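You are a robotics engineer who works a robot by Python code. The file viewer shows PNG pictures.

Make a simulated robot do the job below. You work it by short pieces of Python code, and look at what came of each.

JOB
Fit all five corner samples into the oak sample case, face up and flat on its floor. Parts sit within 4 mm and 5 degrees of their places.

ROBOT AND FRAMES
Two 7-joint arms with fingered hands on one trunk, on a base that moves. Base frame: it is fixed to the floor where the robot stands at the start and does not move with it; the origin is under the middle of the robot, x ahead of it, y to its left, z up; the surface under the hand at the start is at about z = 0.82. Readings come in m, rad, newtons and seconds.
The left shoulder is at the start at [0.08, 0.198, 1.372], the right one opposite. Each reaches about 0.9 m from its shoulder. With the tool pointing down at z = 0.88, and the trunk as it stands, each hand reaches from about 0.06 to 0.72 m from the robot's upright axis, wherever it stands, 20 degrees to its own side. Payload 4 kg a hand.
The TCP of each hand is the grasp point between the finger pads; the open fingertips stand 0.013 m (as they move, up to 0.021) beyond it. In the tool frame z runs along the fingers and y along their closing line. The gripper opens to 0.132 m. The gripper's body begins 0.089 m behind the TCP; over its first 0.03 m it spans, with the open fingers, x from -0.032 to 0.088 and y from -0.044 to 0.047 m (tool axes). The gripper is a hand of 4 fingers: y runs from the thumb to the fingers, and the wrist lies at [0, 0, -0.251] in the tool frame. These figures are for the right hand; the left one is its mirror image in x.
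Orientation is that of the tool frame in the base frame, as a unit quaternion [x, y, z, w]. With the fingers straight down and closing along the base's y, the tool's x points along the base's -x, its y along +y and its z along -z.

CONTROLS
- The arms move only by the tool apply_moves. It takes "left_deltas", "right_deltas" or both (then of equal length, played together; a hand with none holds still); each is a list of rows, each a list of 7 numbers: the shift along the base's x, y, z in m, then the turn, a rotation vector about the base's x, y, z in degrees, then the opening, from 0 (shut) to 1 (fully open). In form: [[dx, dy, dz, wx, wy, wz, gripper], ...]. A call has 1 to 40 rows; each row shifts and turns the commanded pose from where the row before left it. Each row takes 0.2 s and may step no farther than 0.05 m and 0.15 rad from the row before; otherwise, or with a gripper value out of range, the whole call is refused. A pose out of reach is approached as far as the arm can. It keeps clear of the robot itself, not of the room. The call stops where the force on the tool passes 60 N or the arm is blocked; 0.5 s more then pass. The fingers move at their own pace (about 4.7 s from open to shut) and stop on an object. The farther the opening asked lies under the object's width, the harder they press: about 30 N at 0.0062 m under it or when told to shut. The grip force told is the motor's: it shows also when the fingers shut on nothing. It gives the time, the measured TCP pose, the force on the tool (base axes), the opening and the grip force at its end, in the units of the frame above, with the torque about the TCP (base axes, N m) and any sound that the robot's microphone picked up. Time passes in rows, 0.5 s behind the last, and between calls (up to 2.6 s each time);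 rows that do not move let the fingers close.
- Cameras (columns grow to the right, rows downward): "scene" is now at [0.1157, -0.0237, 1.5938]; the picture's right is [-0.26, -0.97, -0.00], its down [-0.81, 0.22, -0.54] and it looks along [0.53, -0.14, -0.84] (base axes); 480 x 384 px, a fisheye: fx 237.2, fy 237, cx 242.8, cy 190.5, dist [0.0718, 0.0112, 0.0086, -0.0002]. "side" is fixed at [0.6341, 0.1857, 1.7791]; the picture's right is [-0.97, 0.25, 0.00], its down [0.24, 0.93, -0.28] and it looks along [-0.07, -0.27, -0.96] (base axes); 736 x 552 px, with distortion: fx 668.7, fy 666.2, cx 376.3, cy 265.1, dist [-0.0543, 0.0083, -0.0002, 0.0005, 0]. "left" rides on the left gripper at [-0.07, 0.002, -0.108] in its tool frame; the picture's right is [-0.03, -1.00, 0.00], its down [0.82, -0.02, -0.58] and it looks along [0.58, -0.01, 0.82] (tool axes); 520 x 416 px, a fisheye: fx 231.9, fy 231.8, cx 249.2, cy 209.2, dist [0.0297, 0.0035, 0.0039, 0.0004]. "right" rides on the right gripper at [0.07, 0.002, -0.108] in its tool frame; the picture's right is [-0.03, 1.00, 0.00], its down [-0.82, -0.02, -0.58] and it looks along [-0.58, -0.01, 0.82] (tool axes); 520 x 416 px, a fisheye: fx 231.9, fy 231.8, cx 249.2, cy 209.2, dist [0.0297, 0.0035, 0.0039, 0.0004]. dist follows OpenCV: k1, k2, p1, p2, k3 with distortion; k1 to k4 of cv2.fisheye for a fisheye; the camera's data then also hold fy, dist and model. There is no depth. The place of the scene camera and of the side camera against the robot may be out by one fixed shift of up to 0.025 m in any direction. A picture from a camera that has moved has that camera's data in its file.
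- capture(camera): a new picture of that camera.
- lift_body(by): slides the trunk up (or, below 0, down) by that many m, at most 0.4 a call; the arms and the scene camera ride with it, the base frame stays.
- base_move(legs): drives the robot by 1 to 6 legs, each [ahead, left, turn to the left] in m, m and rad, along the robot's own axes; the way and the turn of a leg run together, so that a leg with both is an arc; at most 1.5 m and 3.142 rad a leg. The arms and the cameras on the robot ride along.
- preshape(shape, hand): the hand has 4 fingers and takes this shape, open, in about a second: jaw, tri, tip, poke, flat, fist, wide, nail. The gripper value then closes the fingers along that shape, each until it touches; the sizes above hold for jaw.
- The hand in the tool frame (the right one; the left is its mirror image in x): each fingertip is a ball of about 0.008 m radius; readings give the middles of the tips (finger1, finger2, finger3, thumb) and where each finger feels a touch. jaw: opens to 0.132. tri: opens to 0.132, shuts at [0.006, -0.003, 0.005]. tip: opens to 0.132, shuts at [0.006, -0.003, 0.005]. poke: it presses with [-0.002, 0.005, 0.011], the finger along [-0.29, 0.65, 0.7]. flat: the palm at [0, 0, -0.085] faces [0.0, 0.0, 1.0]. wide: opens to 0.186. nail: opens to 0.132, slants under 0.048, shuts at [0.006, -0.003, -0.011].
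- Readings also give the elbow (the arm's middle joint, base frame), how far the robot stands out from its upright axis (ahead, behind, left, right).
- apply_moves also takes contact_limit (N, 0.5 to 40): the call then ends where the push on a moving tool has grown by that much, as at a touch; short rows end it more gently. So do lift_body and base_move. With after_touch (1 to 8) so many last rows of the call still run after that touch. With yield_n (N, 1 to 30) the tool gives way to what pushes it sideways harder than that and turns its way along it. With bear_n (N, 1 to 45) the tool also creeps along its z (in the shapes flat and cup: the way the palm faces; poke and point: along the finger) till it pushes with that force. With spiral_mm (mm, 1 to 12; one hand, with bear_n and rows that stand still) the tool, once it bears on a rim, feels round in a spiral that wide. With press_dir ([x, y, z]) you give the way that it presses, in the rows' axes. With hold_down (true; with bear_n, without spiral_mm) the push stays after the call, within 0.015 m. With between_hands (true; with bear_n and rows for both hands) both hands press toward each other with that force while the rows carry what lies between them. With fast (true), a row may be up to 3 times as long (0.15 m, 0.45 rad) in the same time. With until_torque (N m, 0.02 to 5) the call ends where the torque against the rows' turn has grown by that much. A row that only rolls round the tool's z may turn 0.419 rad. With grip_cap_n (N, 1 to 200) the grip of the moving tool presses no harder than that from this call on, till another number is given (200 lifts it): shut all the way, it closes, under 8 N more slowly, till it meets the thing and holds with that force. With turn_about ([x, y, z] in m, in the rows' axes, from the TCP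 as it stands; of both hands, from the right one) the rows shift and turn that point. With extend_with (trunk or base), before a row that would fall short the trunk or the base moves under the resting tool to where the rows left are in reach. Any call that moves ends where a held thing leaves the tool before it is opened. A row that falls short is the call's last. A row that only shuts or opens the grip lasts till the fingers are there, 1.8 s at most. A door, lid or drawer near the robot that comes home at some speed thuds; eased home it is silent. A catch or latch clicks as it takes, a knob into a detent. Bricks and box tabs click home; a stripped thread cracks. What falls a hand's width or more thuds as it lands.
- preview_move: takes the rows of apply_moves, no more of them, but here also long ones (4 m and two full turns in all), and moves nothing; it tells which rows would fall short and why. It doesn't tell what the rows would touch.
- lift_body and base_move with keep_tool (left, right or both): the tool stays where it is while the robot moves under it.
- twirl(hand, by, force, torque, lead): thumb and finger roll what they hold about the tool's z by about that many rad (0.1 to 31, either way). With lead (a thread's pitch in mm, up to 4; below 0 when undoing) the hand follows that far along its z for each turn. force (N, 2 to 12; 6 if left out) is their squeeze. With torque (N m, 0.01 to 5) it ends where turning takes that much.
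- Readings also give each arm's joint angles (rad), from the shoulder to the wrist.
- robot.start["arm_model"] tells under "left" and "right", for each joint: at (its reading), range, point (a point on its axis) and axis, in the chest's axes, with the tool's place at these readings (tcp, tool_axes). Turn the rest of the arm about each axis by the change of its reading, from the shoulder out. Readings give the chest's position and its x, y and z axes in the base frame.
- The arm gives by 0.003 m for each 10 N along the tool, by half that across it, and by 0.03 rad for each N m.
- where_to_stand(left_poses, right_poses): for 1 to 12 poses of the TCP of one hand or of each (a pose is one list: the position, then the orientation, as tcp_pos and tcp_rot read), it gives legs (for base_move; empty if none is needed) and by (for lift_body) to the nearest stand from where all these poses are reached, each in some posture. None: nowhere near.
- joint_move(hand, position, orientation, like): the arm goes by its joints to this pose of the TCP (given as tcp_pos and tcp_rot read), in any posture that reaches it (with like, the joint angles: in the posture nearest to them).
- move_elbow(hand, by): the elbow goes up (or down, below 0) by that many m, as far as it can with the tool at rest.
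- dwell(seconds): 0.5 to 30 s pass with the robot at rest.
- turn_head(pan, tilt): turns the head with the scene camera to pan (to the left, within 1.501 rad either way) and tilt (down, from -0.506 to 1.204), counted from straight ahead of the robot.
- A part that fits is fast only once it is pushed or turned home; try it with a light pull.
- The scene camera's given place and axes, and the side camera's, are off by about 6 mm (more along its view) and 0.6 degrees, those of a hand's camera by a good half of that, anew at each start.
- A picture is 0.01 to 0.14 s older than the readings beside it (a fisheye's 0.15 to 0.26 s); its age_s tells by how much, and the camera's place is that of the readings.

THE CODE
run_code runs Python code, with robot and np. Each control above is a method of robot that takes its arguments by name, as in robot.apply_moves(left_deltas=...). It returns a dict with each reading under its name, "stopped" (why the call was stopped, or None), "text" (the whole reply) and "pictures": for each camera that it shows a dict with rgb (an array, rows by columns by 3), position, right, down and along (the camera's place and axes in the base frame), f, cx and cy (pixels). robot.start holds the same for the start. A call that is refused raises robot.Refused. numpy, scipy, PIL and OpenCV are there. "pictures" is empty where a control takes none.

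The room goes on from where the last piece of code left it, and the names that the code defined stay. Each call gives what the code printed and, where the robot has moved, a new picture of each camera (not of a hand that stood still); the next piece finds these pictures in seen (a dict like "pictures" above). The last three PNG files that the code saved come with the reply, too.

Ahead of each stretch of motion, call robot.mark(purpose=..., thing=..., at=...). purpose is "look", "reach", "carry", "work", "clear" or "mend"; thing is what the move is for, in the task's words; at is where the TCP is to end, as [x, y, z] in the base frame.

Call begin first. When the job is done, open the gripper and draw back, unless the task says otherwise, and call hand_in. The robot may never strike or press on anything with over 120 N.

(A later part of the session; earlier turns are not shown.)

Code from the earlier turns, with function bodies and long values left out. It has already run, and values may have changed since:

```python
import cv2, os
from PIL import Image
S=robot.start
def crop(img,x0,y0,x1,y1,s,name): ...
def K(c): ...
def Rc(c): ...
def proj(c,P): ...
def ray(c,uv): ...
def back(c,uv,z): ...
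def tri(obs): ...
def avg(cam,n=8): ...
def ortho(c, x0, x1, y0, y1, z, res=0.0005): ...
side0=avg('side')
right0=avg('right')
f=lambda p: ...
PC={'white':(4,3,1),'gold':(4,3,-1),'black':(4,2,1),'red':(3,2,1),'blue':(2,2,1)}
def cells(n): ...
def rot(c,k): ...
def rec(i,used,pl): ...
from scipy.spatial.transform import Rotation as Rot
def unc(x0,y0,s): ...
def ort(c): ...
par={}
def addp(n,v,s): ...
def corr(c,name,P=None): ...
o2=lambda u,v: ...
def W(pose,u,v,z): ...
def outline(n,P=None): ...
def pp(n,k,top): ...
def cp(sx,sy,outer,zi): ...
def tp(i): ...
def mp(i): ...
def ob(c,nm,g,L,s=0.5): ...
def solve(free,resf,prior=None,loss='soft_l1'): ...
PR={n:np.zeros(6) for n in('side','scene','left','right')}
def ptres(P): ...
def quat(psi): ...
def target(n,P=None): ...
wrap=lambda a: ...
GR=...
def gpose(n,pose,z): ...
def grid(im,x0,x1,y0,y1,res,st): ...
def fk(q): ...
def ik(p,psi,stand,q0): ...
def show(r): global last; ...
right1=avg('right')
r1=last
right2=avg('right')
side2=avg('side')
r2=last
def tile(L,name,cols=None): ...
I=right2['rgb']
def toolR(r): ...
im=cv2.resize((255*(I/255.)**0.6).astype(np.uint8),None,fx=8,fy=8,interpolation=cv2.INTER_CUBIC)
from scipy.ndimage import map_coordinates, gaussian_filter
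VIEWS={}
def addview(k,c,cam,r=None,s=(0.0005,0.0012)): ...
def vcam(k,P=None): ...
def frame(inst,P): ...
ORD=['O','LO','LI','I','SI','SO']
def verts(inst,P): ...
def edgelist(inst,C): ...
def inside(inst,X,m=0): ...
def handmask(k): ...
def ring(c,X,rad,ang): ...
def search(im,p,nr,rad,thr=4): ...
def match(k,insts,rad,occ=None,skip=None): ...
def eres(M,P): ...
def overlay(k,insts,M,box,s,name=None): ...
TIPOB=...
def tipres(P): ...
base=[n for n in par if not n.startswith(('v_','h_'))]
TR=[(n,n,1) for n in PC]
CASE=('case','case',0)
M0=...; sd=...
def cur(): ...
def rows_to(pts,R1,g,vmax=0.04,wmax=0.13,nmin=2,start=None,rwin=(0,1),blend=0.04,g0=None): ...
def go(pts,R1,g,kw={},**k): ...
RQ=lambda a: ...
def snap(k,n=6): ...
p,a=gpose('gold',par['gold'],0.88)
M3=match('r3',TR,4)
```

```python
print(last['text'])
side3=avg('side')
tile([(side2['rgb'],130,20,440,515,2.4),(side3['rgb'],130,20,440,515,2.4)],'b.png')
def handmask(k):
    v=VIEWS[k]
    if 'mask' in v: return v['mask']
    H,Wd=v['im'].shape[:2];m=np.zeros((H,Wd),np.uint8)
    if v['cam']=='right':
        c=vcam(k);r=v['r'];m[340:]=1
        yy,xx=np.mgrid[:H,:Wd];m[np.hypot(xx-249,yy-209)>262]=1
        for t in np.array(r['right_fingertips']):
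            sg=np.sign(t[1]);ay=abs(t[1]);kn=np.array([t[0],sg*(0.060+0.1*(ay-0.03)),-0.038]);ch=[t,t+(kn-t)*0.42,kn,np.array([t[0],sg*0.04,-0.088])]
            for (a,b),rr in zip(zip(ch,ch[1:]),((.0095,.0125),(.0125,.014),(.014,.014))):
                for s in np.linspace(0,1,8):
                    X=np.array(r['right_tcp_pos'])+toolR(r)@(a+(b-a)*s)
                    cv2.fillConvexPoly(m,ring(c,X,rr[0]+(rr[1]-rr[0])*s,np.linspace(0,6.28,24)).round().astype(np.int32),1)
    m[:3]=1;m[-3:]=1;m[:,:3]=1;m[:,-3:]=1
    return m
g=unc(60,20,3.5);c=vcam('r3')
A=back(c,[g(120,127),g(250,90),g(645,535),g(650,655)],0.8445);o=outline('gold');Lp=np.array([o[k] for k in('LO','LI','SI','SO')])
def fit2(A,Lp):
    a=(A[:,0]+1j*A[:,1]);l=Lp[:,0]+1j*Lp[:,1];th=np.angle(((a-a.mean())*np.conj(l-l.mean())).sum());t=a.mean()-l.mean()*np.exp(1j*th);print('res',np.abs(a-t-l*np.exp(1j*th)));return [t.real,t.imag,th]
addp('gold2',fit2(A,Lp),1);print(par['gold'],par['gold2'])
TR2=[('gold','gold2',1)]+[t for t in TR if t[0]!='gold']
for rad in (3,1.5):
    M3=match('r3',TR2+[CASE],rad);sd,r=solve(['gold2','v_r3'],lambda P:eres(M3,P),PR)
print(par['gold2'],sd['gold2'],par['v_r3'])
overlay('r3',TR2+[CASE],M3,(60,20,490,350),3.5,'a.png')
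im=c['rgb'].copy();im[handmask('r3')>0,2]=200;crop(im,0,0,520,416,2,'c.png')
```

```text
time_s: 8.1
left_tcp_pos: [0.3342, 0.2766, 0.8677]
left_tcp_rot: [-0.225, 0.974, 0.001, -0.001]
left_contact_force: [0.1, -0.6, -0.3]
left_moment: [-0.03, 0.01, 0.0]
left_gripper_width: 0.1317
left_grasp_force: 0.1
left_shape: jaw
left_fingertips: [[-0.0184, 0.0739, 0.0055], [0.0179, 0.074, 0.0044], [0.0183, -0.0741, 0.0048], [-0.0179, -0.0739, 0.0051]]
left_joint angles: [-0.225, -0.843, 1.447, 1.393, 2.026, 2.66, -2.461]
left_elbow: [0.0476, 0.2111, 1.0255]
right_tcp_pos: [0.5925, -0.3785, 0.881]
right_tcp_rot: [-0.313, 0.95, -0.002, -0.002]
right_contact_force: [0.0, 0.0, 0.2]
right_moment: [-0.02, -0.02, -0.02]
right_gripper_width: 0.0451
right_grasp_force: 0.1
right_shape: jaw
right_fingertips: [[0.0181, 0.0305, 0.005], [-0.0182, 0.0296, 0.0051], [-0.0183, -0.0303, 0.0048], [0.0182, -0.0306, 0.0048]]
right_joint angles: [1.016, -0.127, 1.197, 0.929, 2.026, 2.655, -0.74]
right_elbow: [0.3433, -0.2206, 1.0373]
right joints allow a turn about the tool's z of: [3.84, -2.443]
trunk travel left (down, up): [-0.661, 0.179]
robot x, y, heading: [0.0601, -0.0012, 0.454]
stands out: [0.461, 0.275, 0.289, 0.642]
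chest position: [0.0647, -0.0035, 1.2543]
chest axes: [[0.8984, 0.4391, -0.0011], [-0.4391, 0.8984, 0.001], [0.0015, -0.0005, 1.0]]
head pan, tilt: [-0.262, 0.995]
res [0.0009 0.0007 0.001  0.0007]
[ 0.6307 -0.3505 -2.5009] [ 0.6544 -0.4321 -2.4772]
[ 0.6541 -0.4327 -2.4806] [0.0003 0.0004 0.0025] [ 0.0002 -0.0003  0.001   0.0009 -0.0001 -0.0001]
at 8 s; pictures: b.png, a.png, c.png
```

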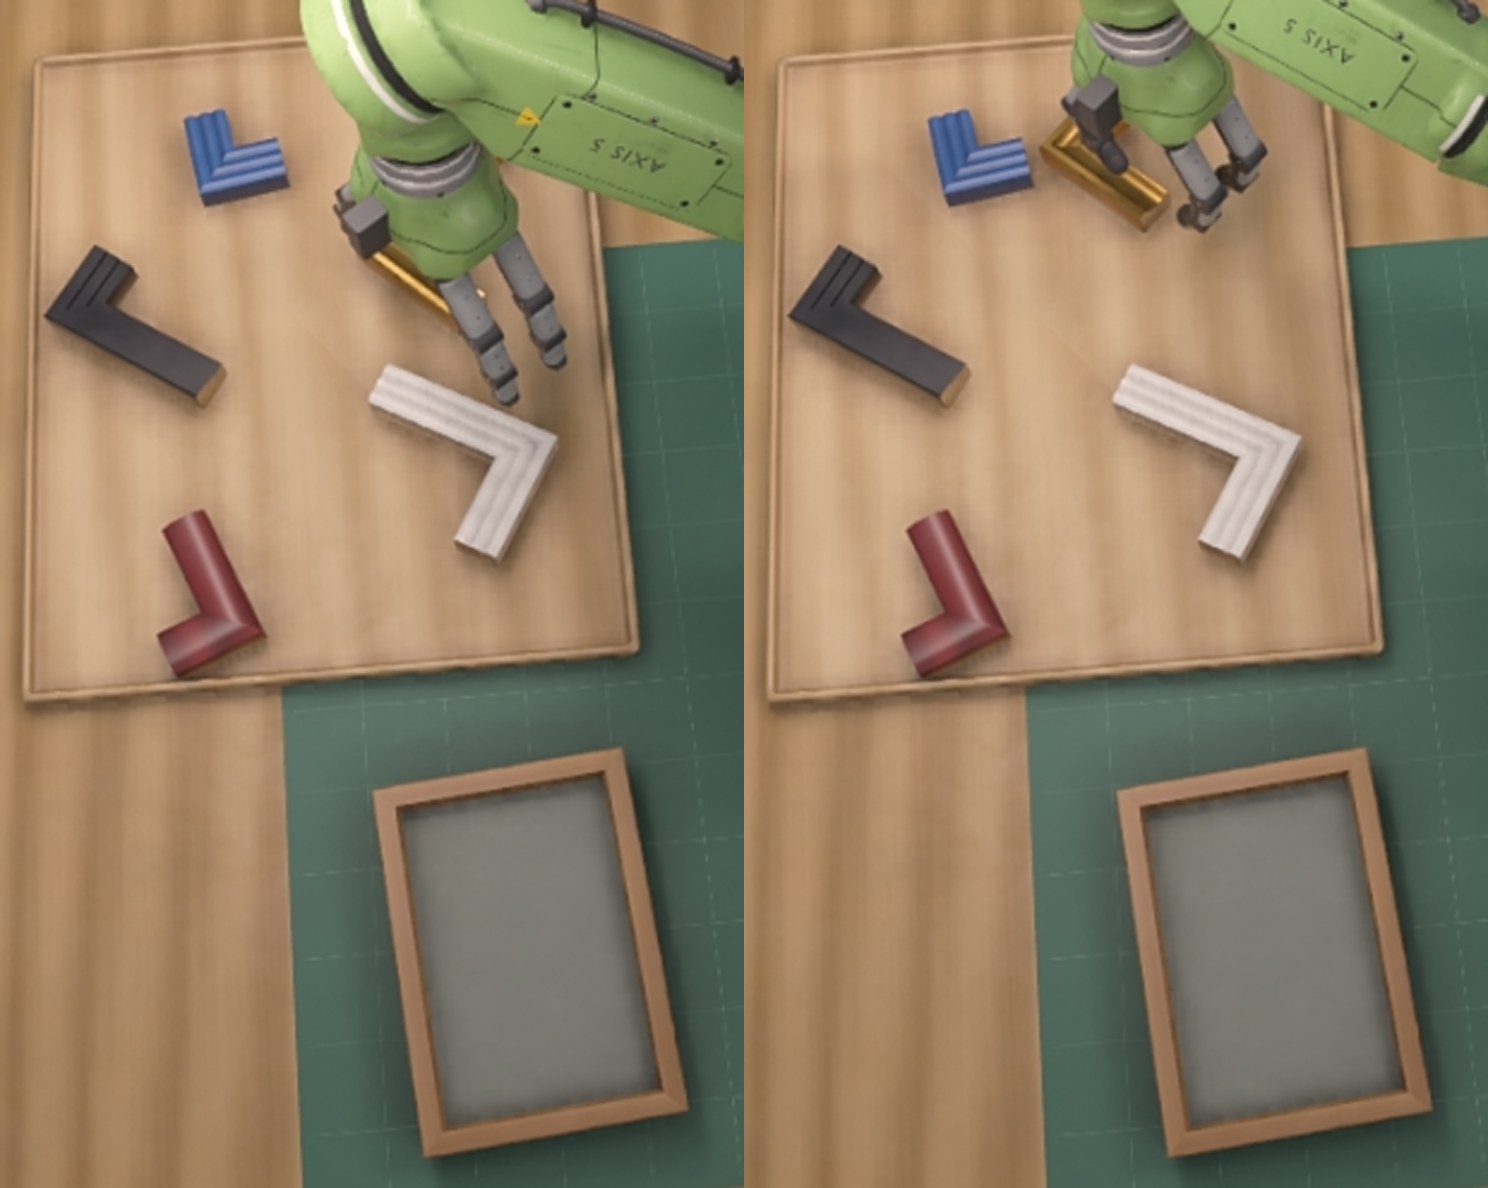

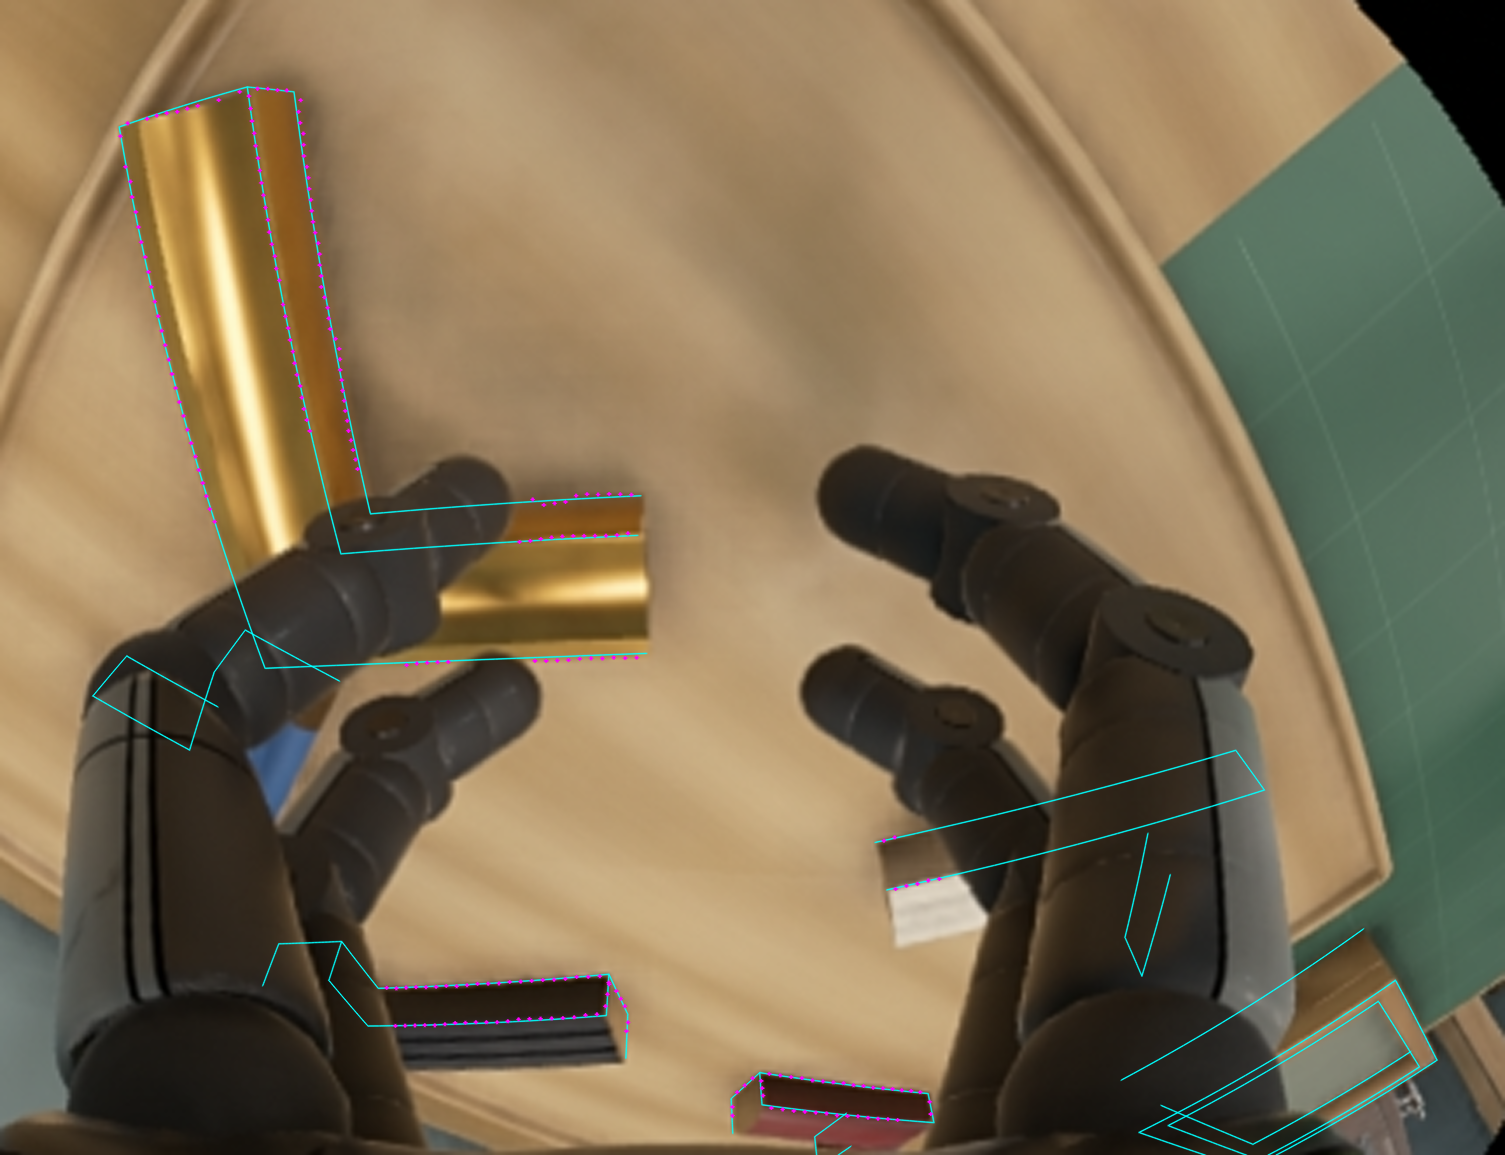

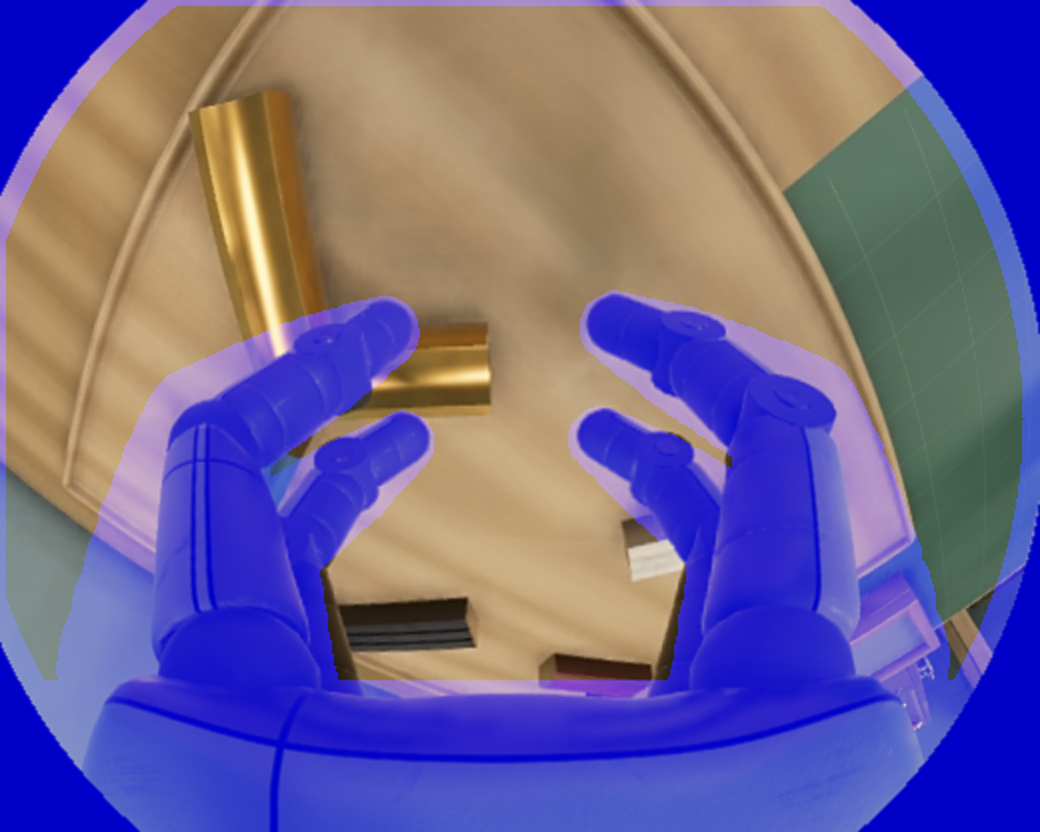

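```python
p,a=gpose('gold',par['gold2'],0.866)
robot.mark(purpose='reach',thing='gold corner sample',at=[float(p[0]),float(p[1]),0.846])
go([p+[0,0,0.012],p],RQ(a),0.046/0.132,vmax=0.025)
snap('r4')
def handmask(k):
    v=VIEWS[k]
    if 'mask' in v: return v['mask']
    H,Wd=v['im'].shape[:2];m=np.zeros((H,Wd),np.uint8)
    if v['cam']=='right':
        c=vcam(k);r=v['r'];m[340:]=1
        yy,xx=np.mgrid[:H,:Wd];m[np.hypot(xx-249,yy-209)>262]=1
        for t in np.array(r['right_fingertips']):
            sg=np.sign(t[1]);ay=abs(t[1]);kn=np.array([t[0],sg*(0.055+0.08*(ay-0.03)),-0.043]);ch=[t,t+(kn-t)*0.42,kn,np.array([t[0],sg*0.028,-0.088])]
            for (a,b),rr in zip(zip(ch,ch[1:]),((.0095,.012),(.012,.013),(.012,.012))):
                for s in np.linspace(0,1,8):
                    X=np.array(r['right_tcp_pos'])+toolR(r)@(a+(b-a)*s)
                    cv2.fillConvexPoly(m,ring(c,X,rr[0]+(rr[1]-rr[0])*s,np.linspace(0,6.28,24)).round().astype(np.int32),1)
    m[:3]=1;m[-3:]=1;m[:,:3]=1;m[:,-3:]=1
    v['mask']=m;return m
addp('ball',[0.008],0.0004);PR['ball']=np.array([0.008])
def nomtips(r):
    t=np.array(r['right_fingertips']);y=(np.abs(t[:,1]).mean()+r['right_gripper_width']/2+0.008)/2
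    return np.c_[np.sign(t[:,0])*0.018,np.sign(t[:,1])*y,np.full(4,0.005)]
def meancam():
    vs=[v for v in VIEWS.values() if v['cam']=='right']
    t=np.mean([(v['c']['position']-v['r']['right_tcp_pos'])@toolR(v['r']) for v in vs],0)
    t=np.clip(t,[0.0695,0.0015,-0.1085],[0.0705,0.0025,-0.1075])
    R=Rot.from_matrix([toolR(v['r']).T@Rc(v['c']) for v in vs]).mean().as_matrix()
    d=dict(vs[0]['c']);d['position']=t;d['right'],d['down'],d['along']=R.T;return d
def tipmatch(k,rad):
    v=VIEWS[k];c=corr(CT,'right');out=[]
    for t in nomtips(v['r']):
        kn=np.array([t[0],np.sign(t[1])*(0.055+0.08*(abs(t[1])-0.03)),-0.043]);u=proj(c,[t,t+(kn-t)*0.3]);d=u[0]-u[1]
        ang=np.arctan2(d[1],d[0])+np.linspace(-1.1,1.1,14);p=ring(c,t,par['ball'][0],ang);nr=p-u[0];nr/=np.linalg.norm(nr,axis=1,keepdims=True)
        q,g=search(v['im'],p,nr,rad,10);out.append((k,t,ang[g],q[g],nr[g]))
    return out
def tres(TM,P):
    c=corr(CT,'right',P);return np.concatenate([((ring(c,t,P['ball'][0],ang)-q)*nr).sum(1)/0.6 for k,t,ang,q,nr in TM])
CT=meancam()
M0=sum([match(k,TR+[CASE],1.5) for k in('s0','r0','r1','r2')],[])
for rad in(3,1.5):
    M3=match('r3',TR2+[CASE],1.5)+match('r4',TR2,rad);TM=tipmatch('r0',rad)+tipmatch('r3',rad)+tipmatch('r4',rad)
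    sd,r=solve(list(par),lambda P:np.r_[ptres(P)/3,tres(TM,P),eres(M0+M3,P)],PR)
for n in par: print(n,par[n],sd[n])
print(np.std(tres(TM,par))*0.6,[tres([m],par).mean().round(2) for m in TM])
overlay('r4',TR2,M3,(100,20,420,340),4,'a.png');print(gpose('gold',par['gold2'],0.846))
```

```text
t 9.8 stop None pos [ 0.6162 -0.4606  0.8656] ypr [38.17 -0.25  0.03] F [-0.2, -0.1, 0.0] M [0.0, 0.0, 0.02] w 0.0456 g 0.2
  tips [[0.0181, 0.0305, 0.005], [-0.0182, 0.0296, 0.0051], [-0.0183, -0.0303, 0.0048], [0.0182, -0.0306, 0.0048]]
cam in tool [ 0.0681  0.0012 -0.1092]
side [ 0.0138 -0.0109  0.0005  0.0034 -0.0077  0.0018] [0.0023 0.0022 0.0022 0.002  0.0023 0.0011]
scene [ 0.0042  0.     -0.0072  0.0008  0.0004 -0.0006] [0.0083 0.0081 0.0096 0.0083 0.0081 0.0076]
right [-0.0008  0.0012  0.0039  0.0028 -0.0015 -0.0037] [0.0001 0.0001 0.0002 0.0009 0.0009 0.0007]
left [-0.0007  0.0001 -0.0009  0.0003 -0.0008  0.0002] [0.0023 0.0022 0.0023 0.0048 0.0046 0.0047]
case [ 0.6474  0.1114 -0.0749] [0.0006 0.001  0.0017]
cdim [0.1236 0.1816 0.1482 0.2085] [0.0005 0.0007 0.0004 0.0006]
z [0.8209 0.8263 0.8522 0.8403 0.8307] [0.0006 0.0005 0.0006 0.0007 0.0018]
pd [0.0304 0.028  0.018  0.0185] [0.0001 0.0001 0.0008 0.0013]
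white [ 0.5748 -0.1874 -0.6808] [0.0004 0.0004 0.002 ]
gold [ 0.6321 -0.3496 -2.4976] [0.0004 0.0003 0.0017]
black [ 0.8374 -0.3535  2.3893] [0.0007 0.0004 0.0025]
red [ 0.7761 -0.1219 -1.3383] [0.0007 0.0006 0.0031]
blue [ 0.7291 -0.4302  3.156 ] [0.0005 0.0003 0.0028]
tray [ 0.5386 -0.045   0.9112 -0.1087  0.8374 -0.56    0.4659 -0.4975] [0.0012 0.0018 0.0024 0.0025 0.0026 0.0026 0.0019 0.0019]
mat [ 0.3462 -0.2992  0.8058  0.2306  0.4351  0.2976] [0.003  0.0036 0.0038 0.0038 0.0032 0.0035]
v_s0 [ 0. -0. -0.  0.  0.  0.] [0. 0. 0. 0. 0. 0.]
v_r0 [-0.0003  0.0008 -0.0003 -0.0007  0.0015 -0.0004] [0.0004 0.0005 0.0005 0.0009 0.0008 0.0007]
v_r1 [ 0.0006 -0.0005 -0.0004  0.0009 -0.0002 -0.0012] [0.0003 0.0004 0.0003 0.001  0.0007 0.0007]
v_r2 [-0.0003  0.0006  0.001  -0.0014 -0.0007 -0.0001] [0.0003 0.0003 0.0003 0.0009 0.0007 0.0006]
h_white [0.0182 0.0191] [0.0002 0.0005]
h_gold [0.0187 0.0193] [0.0002 0.0002]
h_black [0.0191 0.0166] [0.0004 0.0001]
h_red [0.0157 0.018 ] [0.0002 0.0005]
h_blue [0.019  0.0187] [0.0002 0.0002]
v_r3 [ 0.0003 -0.0002  0.0007  0.0002 -0.0017  0.0005] [0.0003 0.0003 0.0003 0.0008 0.0008 0.0007]
gold2 [ 0.6549 -0.4313 -2.4737] [0.0004 0.0003 0.0018]
v_r4 [ 0.0004 -0.0009 -0.0005  0.0002  0.0025  0.0019] [0.0004 0.0003 0.0004 0.0009 0.0011 0.0007]
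ball [0.0077] [0.0001]
0.4511869516304195 [np.float64(-0.1), np.float64(0.37), np.float64(0.09), np.float64(-0.92), np.float64(-0.13), np.float64(0.13), np.float64(-0.19), np.float64(0.99), np.float64(-0.37), np.float64(0.41), np.float64(-0.36), np.float64(0.23)]
(array([ 0.618 , -0.4604,  0.846 ]), np.float64(0.6678490219201314))
at 10 s; pictures: scene, right, side, a.png
```

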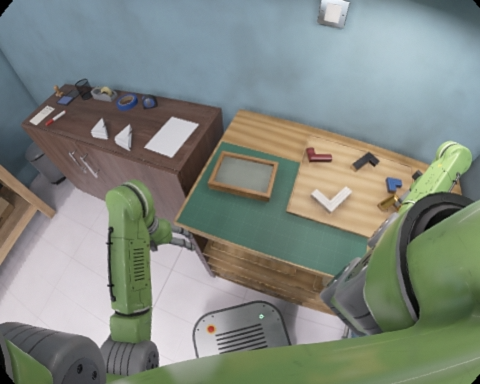

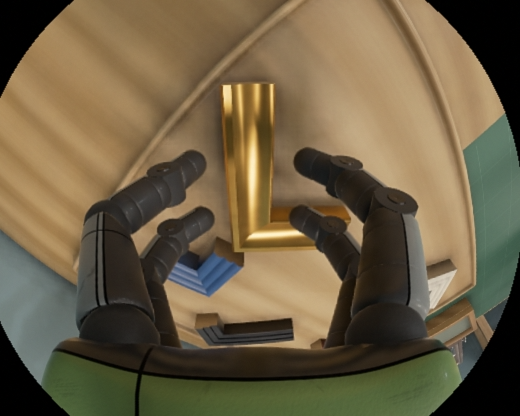

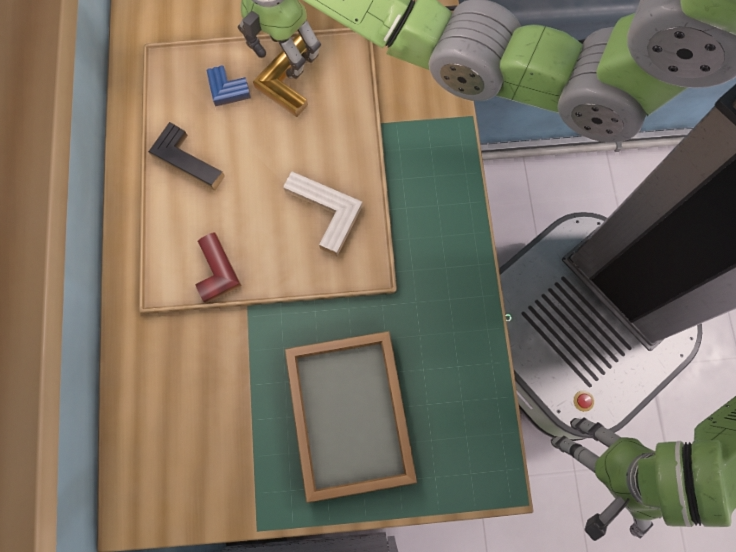

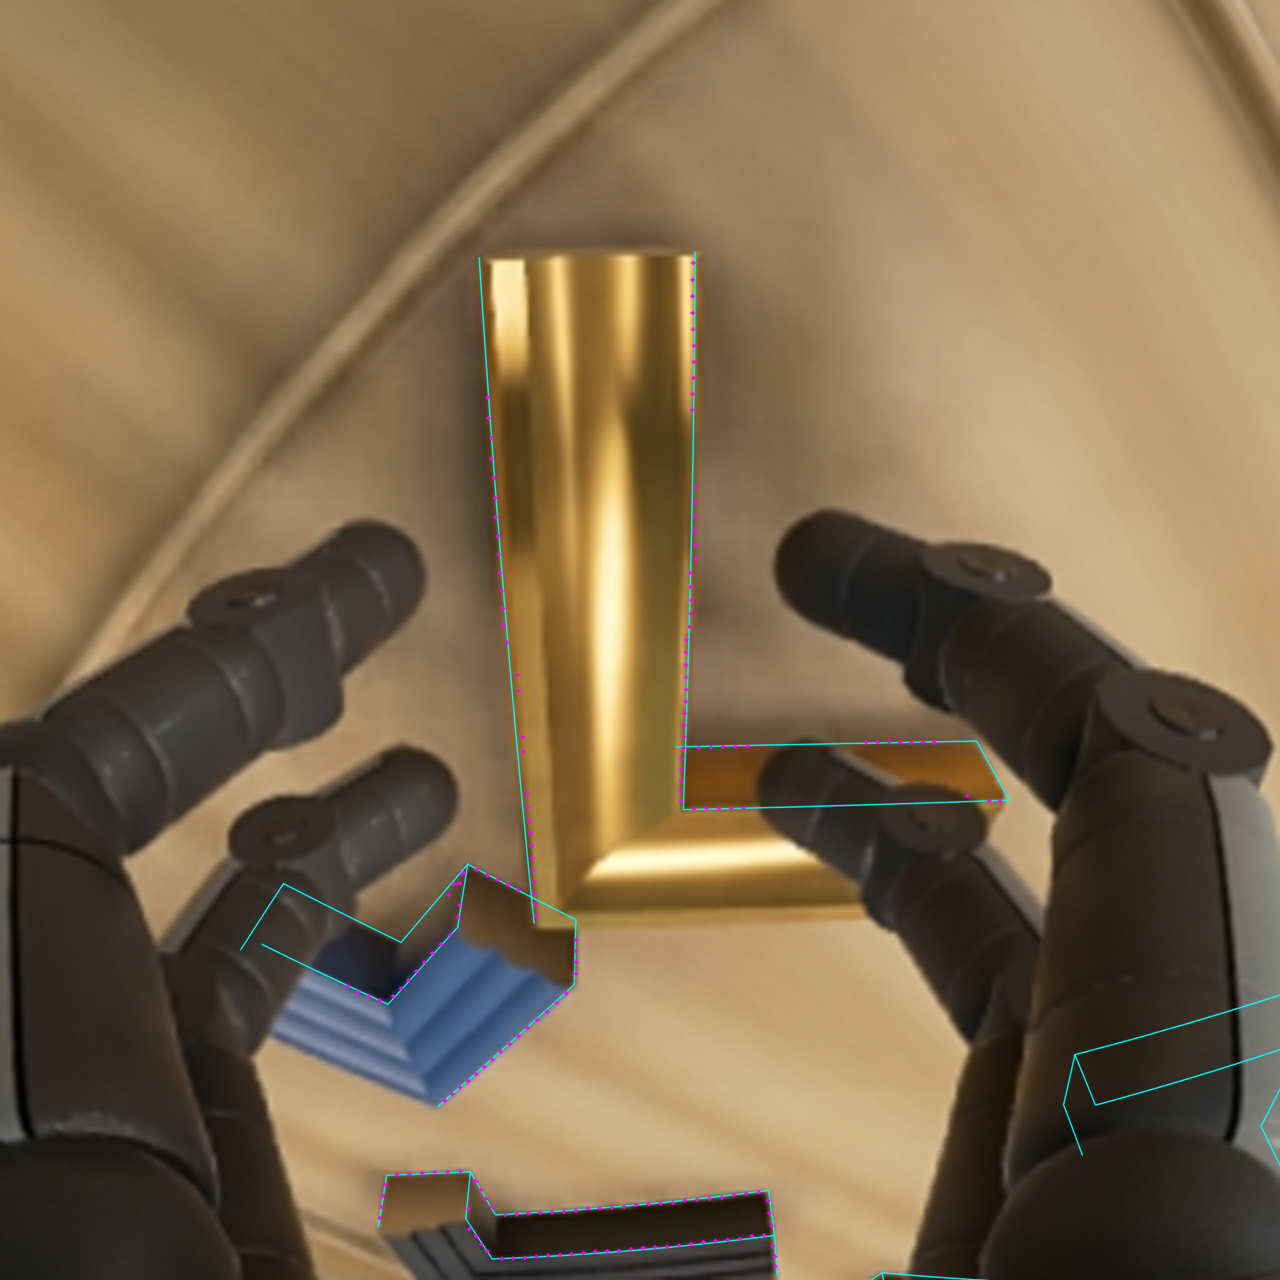

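```python
def vtcp(k,P=None):
    c=vcam(k,P);t=corr(CT,'right',P);R=Rc(c)@Rc(t).T;return c['position']-R@t['position'],Rot.from_matrix(R)
def ypr(R): return (R*RQ(0).inv()).as_euler('ZYX',degrees=True).round(2)
for k in('r1','r2','r3','r4'): print(k,vtcp(k)[0],ypr(vtcp(k)[1]),VIEWS[k]['r']['right_tcp_pos'])
GR['gold']=(0.045,0,np.pi)
p,a=gpose('gold',par['gold2'],0.846)
rows=rows_to([p],RQ(a),0.046/0.132,vmax=0.008,start=vtcp('r4'))+[[0,0,0,0,0,0,0.018/0.132]]*2
r=robot.apply_moves(right_deltas=rows,grip_cap_n=12);show(r);print([l for l in r['text'].split('\n') if 'touch' in l or 'feel' in l or 'sound' in l])
snap('r5')
```

```text
r1 [ 0.5984 -0.2756  1.0317] [26.09  0.2   0.18] [0.5982, -0.2757, 1.0314]
r2 [ 0.5983 -0.2756  0.9117] [26.05  0.14  0.07] [0.5974, -0.2761, 0.9112]
r3 [ 0.5929 -0.3779  0.8799] [36.45  0.2  -0.25] [0.5925, -0.3785, 0.881]
r4 [ 0.6166 -0.4606  0.8662] [38.16 -0.26  0.24] [0.6162, -0.4606, 0.8656]
t 12.0 stop None pos [ 0.6184 -0.4595  0.8437] ypr [38.17 -0.32 -0.11] F [0.9, -0.2, -0.1] M [-0.01, -0.03, -0.01] w 0.028 g 11.7
  tips [[0.0182, 0.0182, 0.0047], [-0.0179, 0.0183, 0.004], [-0.0183, -0.0204, 0.0056], [0.0189, -0.0205, 0.0041]]
['right_touch: [[0.0174, 0.0135, 0.0039], [-0.0183, 0.0135, 0.0043], [-0.0177, -0.0154, 0.0045], [0.0187, -0.0148, 0.0045]]']
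cam in tool [ 0.0685  0.0013 -0.1105]
at 12 s; pictures: scene, right, side
```

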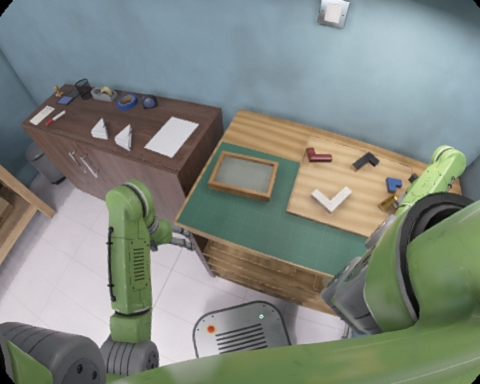

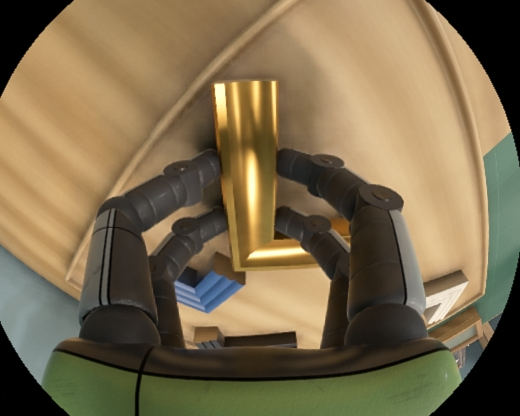

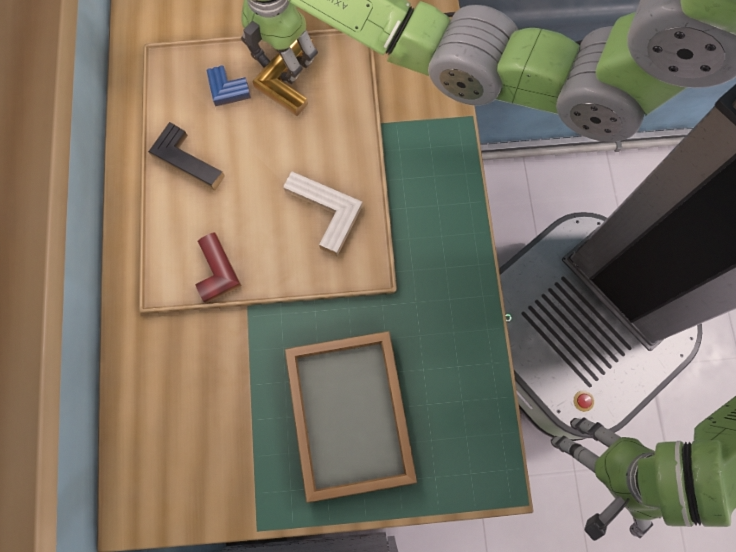

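```python
def fitgrasp(n,k,prev,others):
    addp(n+'_g',par[prev],[.002,.002,.02]);PR[n+'_g']=par[prev].copy();ins=[(n,n+'_g',1)]+others
    for rad in(4,2,1.5):
        M=match(k,ins,rad);sd,r=solve([n+'_g','v_'+k],lambda P:eres(M,P),PR)
    p,R=vtcp(k);t,Rp=frame(ins[0],par);H=(R.inv().apply(t-p),R.inv()*Rot.from_matrix(Rp))
    print('tcp',p,ypr(R),'piece',par[n+'_g'],'in hand',H[0],(RQ(0)*H[1]).as_euler('ZYX',degrees=True))
    overlay(k,ins,M,(130,40,390,320),4,'b.png');return H,M
HG,M5=fitgrasp('gold','r5','gold2',TR2[1:])
def tcpfor(H,pose,zb):
    R=Rot.from_euler('z',pose[2])*H[1].inv();return np.array([pose[0],pose[1],zb])-R.apply(H[0]),R
p,R=tcpfor(HG,target('gold'),0.866);print(p,ypr(R))
robot.mark(purpose='carry',thing='gold corner sample',at=[float(p[0]),float(p[1]),0.865])
p0=cur()[0]
go([[p0[0],p0[1],0.91],[p[0],p[1],0.91],p],R,0.018/0.132,vmax=0.04,rwin=(0.06,0.92),start=vtcp('r5'))
snap('r6')
```

```text
tcp [ 0.6196 -0.4601  0.8457] [38.08 -0.23 -0.04] piece [ 0.6557 -0.4311 -2.452 ] in hand [-0.0462  0.0006  0.0196] [-178.5666   -0.224    -0.0477]
[0.6411 0.0361 0.8854] [-5.72 -0.23 -0.04]
t 17.1 stop None pos [0.6405 0.0359 0.8855] ypr [-5.5  -0.12 -0.11] F [0.6, 0.4, 0.2] M [0.01, 0.02, 0.0] w 0.0279 g 11.6
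  tips [[0.0182, 0.0182, 0.0047], [-0.0179, 0.0183, 0.004], [-0.0183, -0.0204, 0.0056], [0.0189, -0.0205, 0.0041]]
cam in tool [ 0.0699  0.0022 -0.1093]
at 17 s; pictures: scene, right, side, b.png
```

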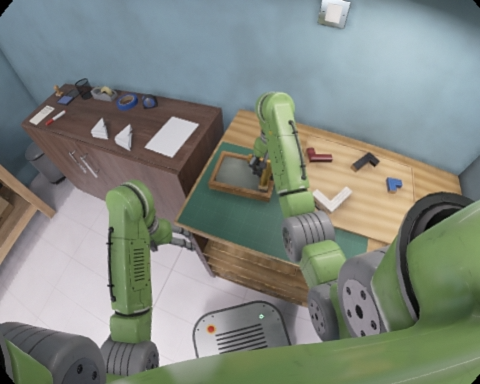

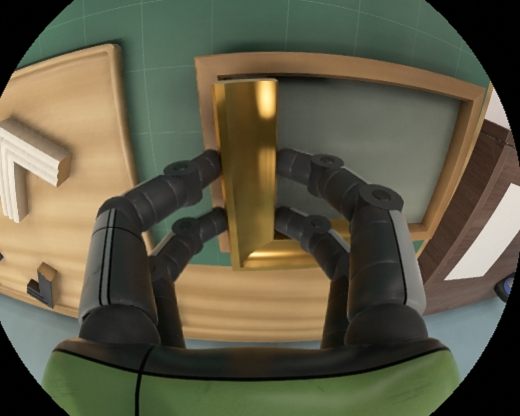

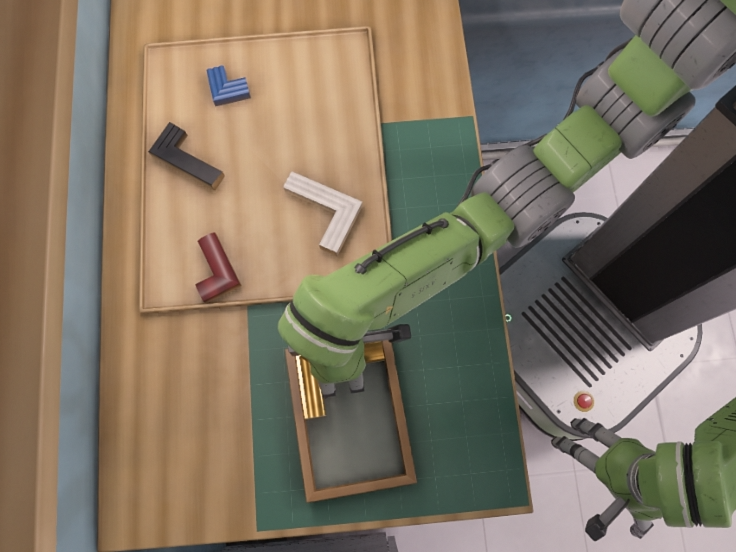

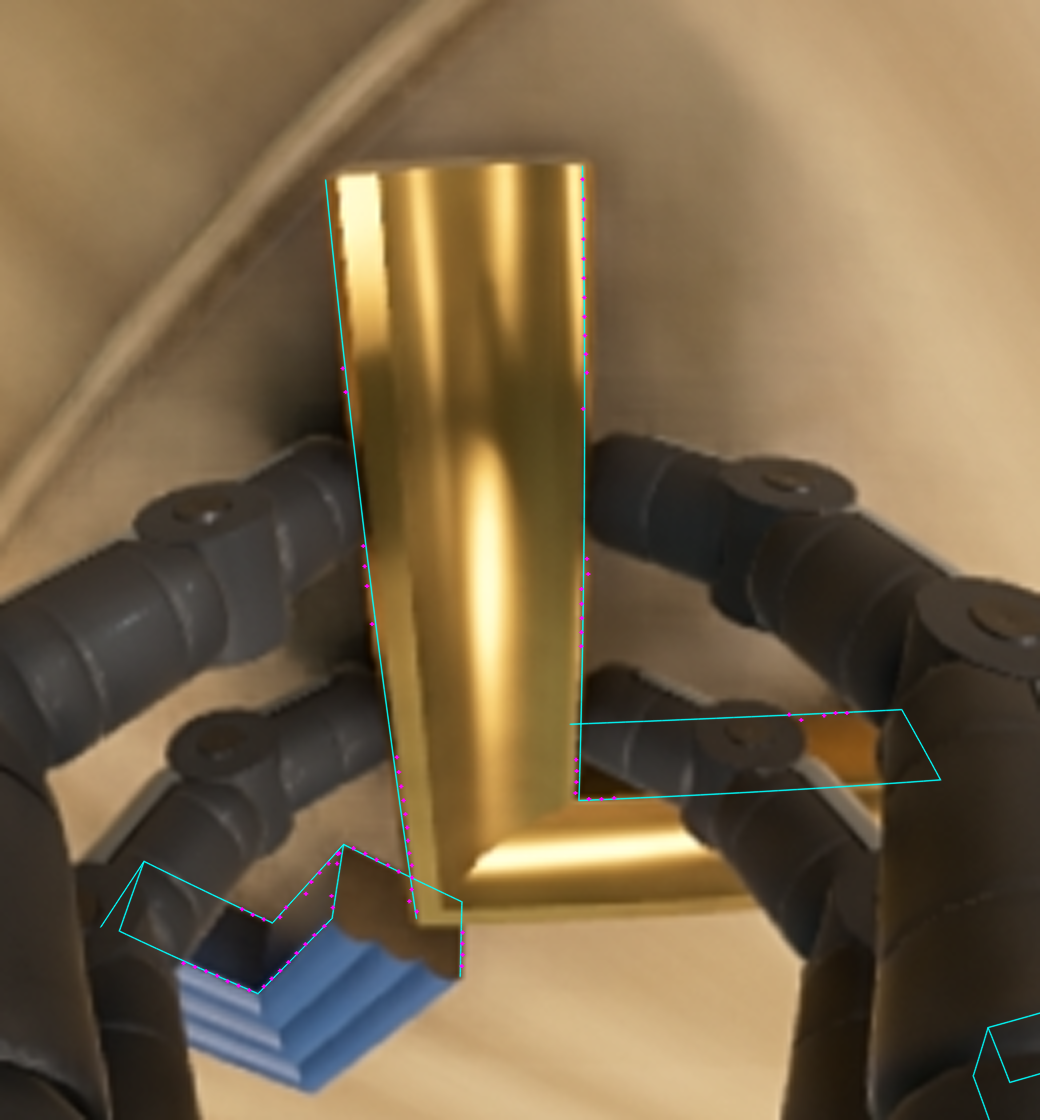

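```python
def heldinit(n,k,H,s=(.0015,.0015,.02,.0005,.006,.012)):
    p,R=vtcp(k);t=p+R.apply(H[0]);e=(R*H[1]).as_euler('ZYX');nm=n+'_'+k
    addp(nm,[t[0],t[1],e[0],t[2],e[1],e[2]],s);PR[nm]=par[nm].copy();return (n,nm,None)
addview('s6',avg('side'),'side',s=(1e-5,1e-5))
G6=heldinit('gold','r6',HG)
ins=[G6,CASE]+TR2[1:]
for rad in(4,2,1.5):
    M6=match('r6',ins,rad);sd,r=solve([G6[1],'v_r6','case','cdim'],lambda P:eres(M6,P),PR)
for n in (G6[1],'v_r6','case','cdim'): print(n,par[n],sd[n])
overlay('r6',ins,M6,(180,35,500,290),5,'a.png')
crop(VIEWS['r6']['c']['rgb'],185,45,330,280,6,'b.png')
overlay('s6',[G6,CASE],[],(275,325,425,440),8,'c.png');
```

```text
gold_r6 [0.6879 0.0324 3.0558 0.8659 0.028  0.0129] [0.0004 0.0003 0.0019 0.0005 0.0085 0.006 ]
v_r6 [ 0.0013  0.0003  0.0005 -0.0019  0.0031 -0.0008] [0.0003 0.0003 0.0003 0.001  0.0009 0.0008]
case [ 0.6477  0.1145 -0.076 ] [0.0003 0.0005 0.0011]
cdim [0.1258 0.1856 0.1503 0.2123] [0.0005 0.0007 0.0005 0.0008]
at 17 s; pictures: a.png, b.png, c.png
```

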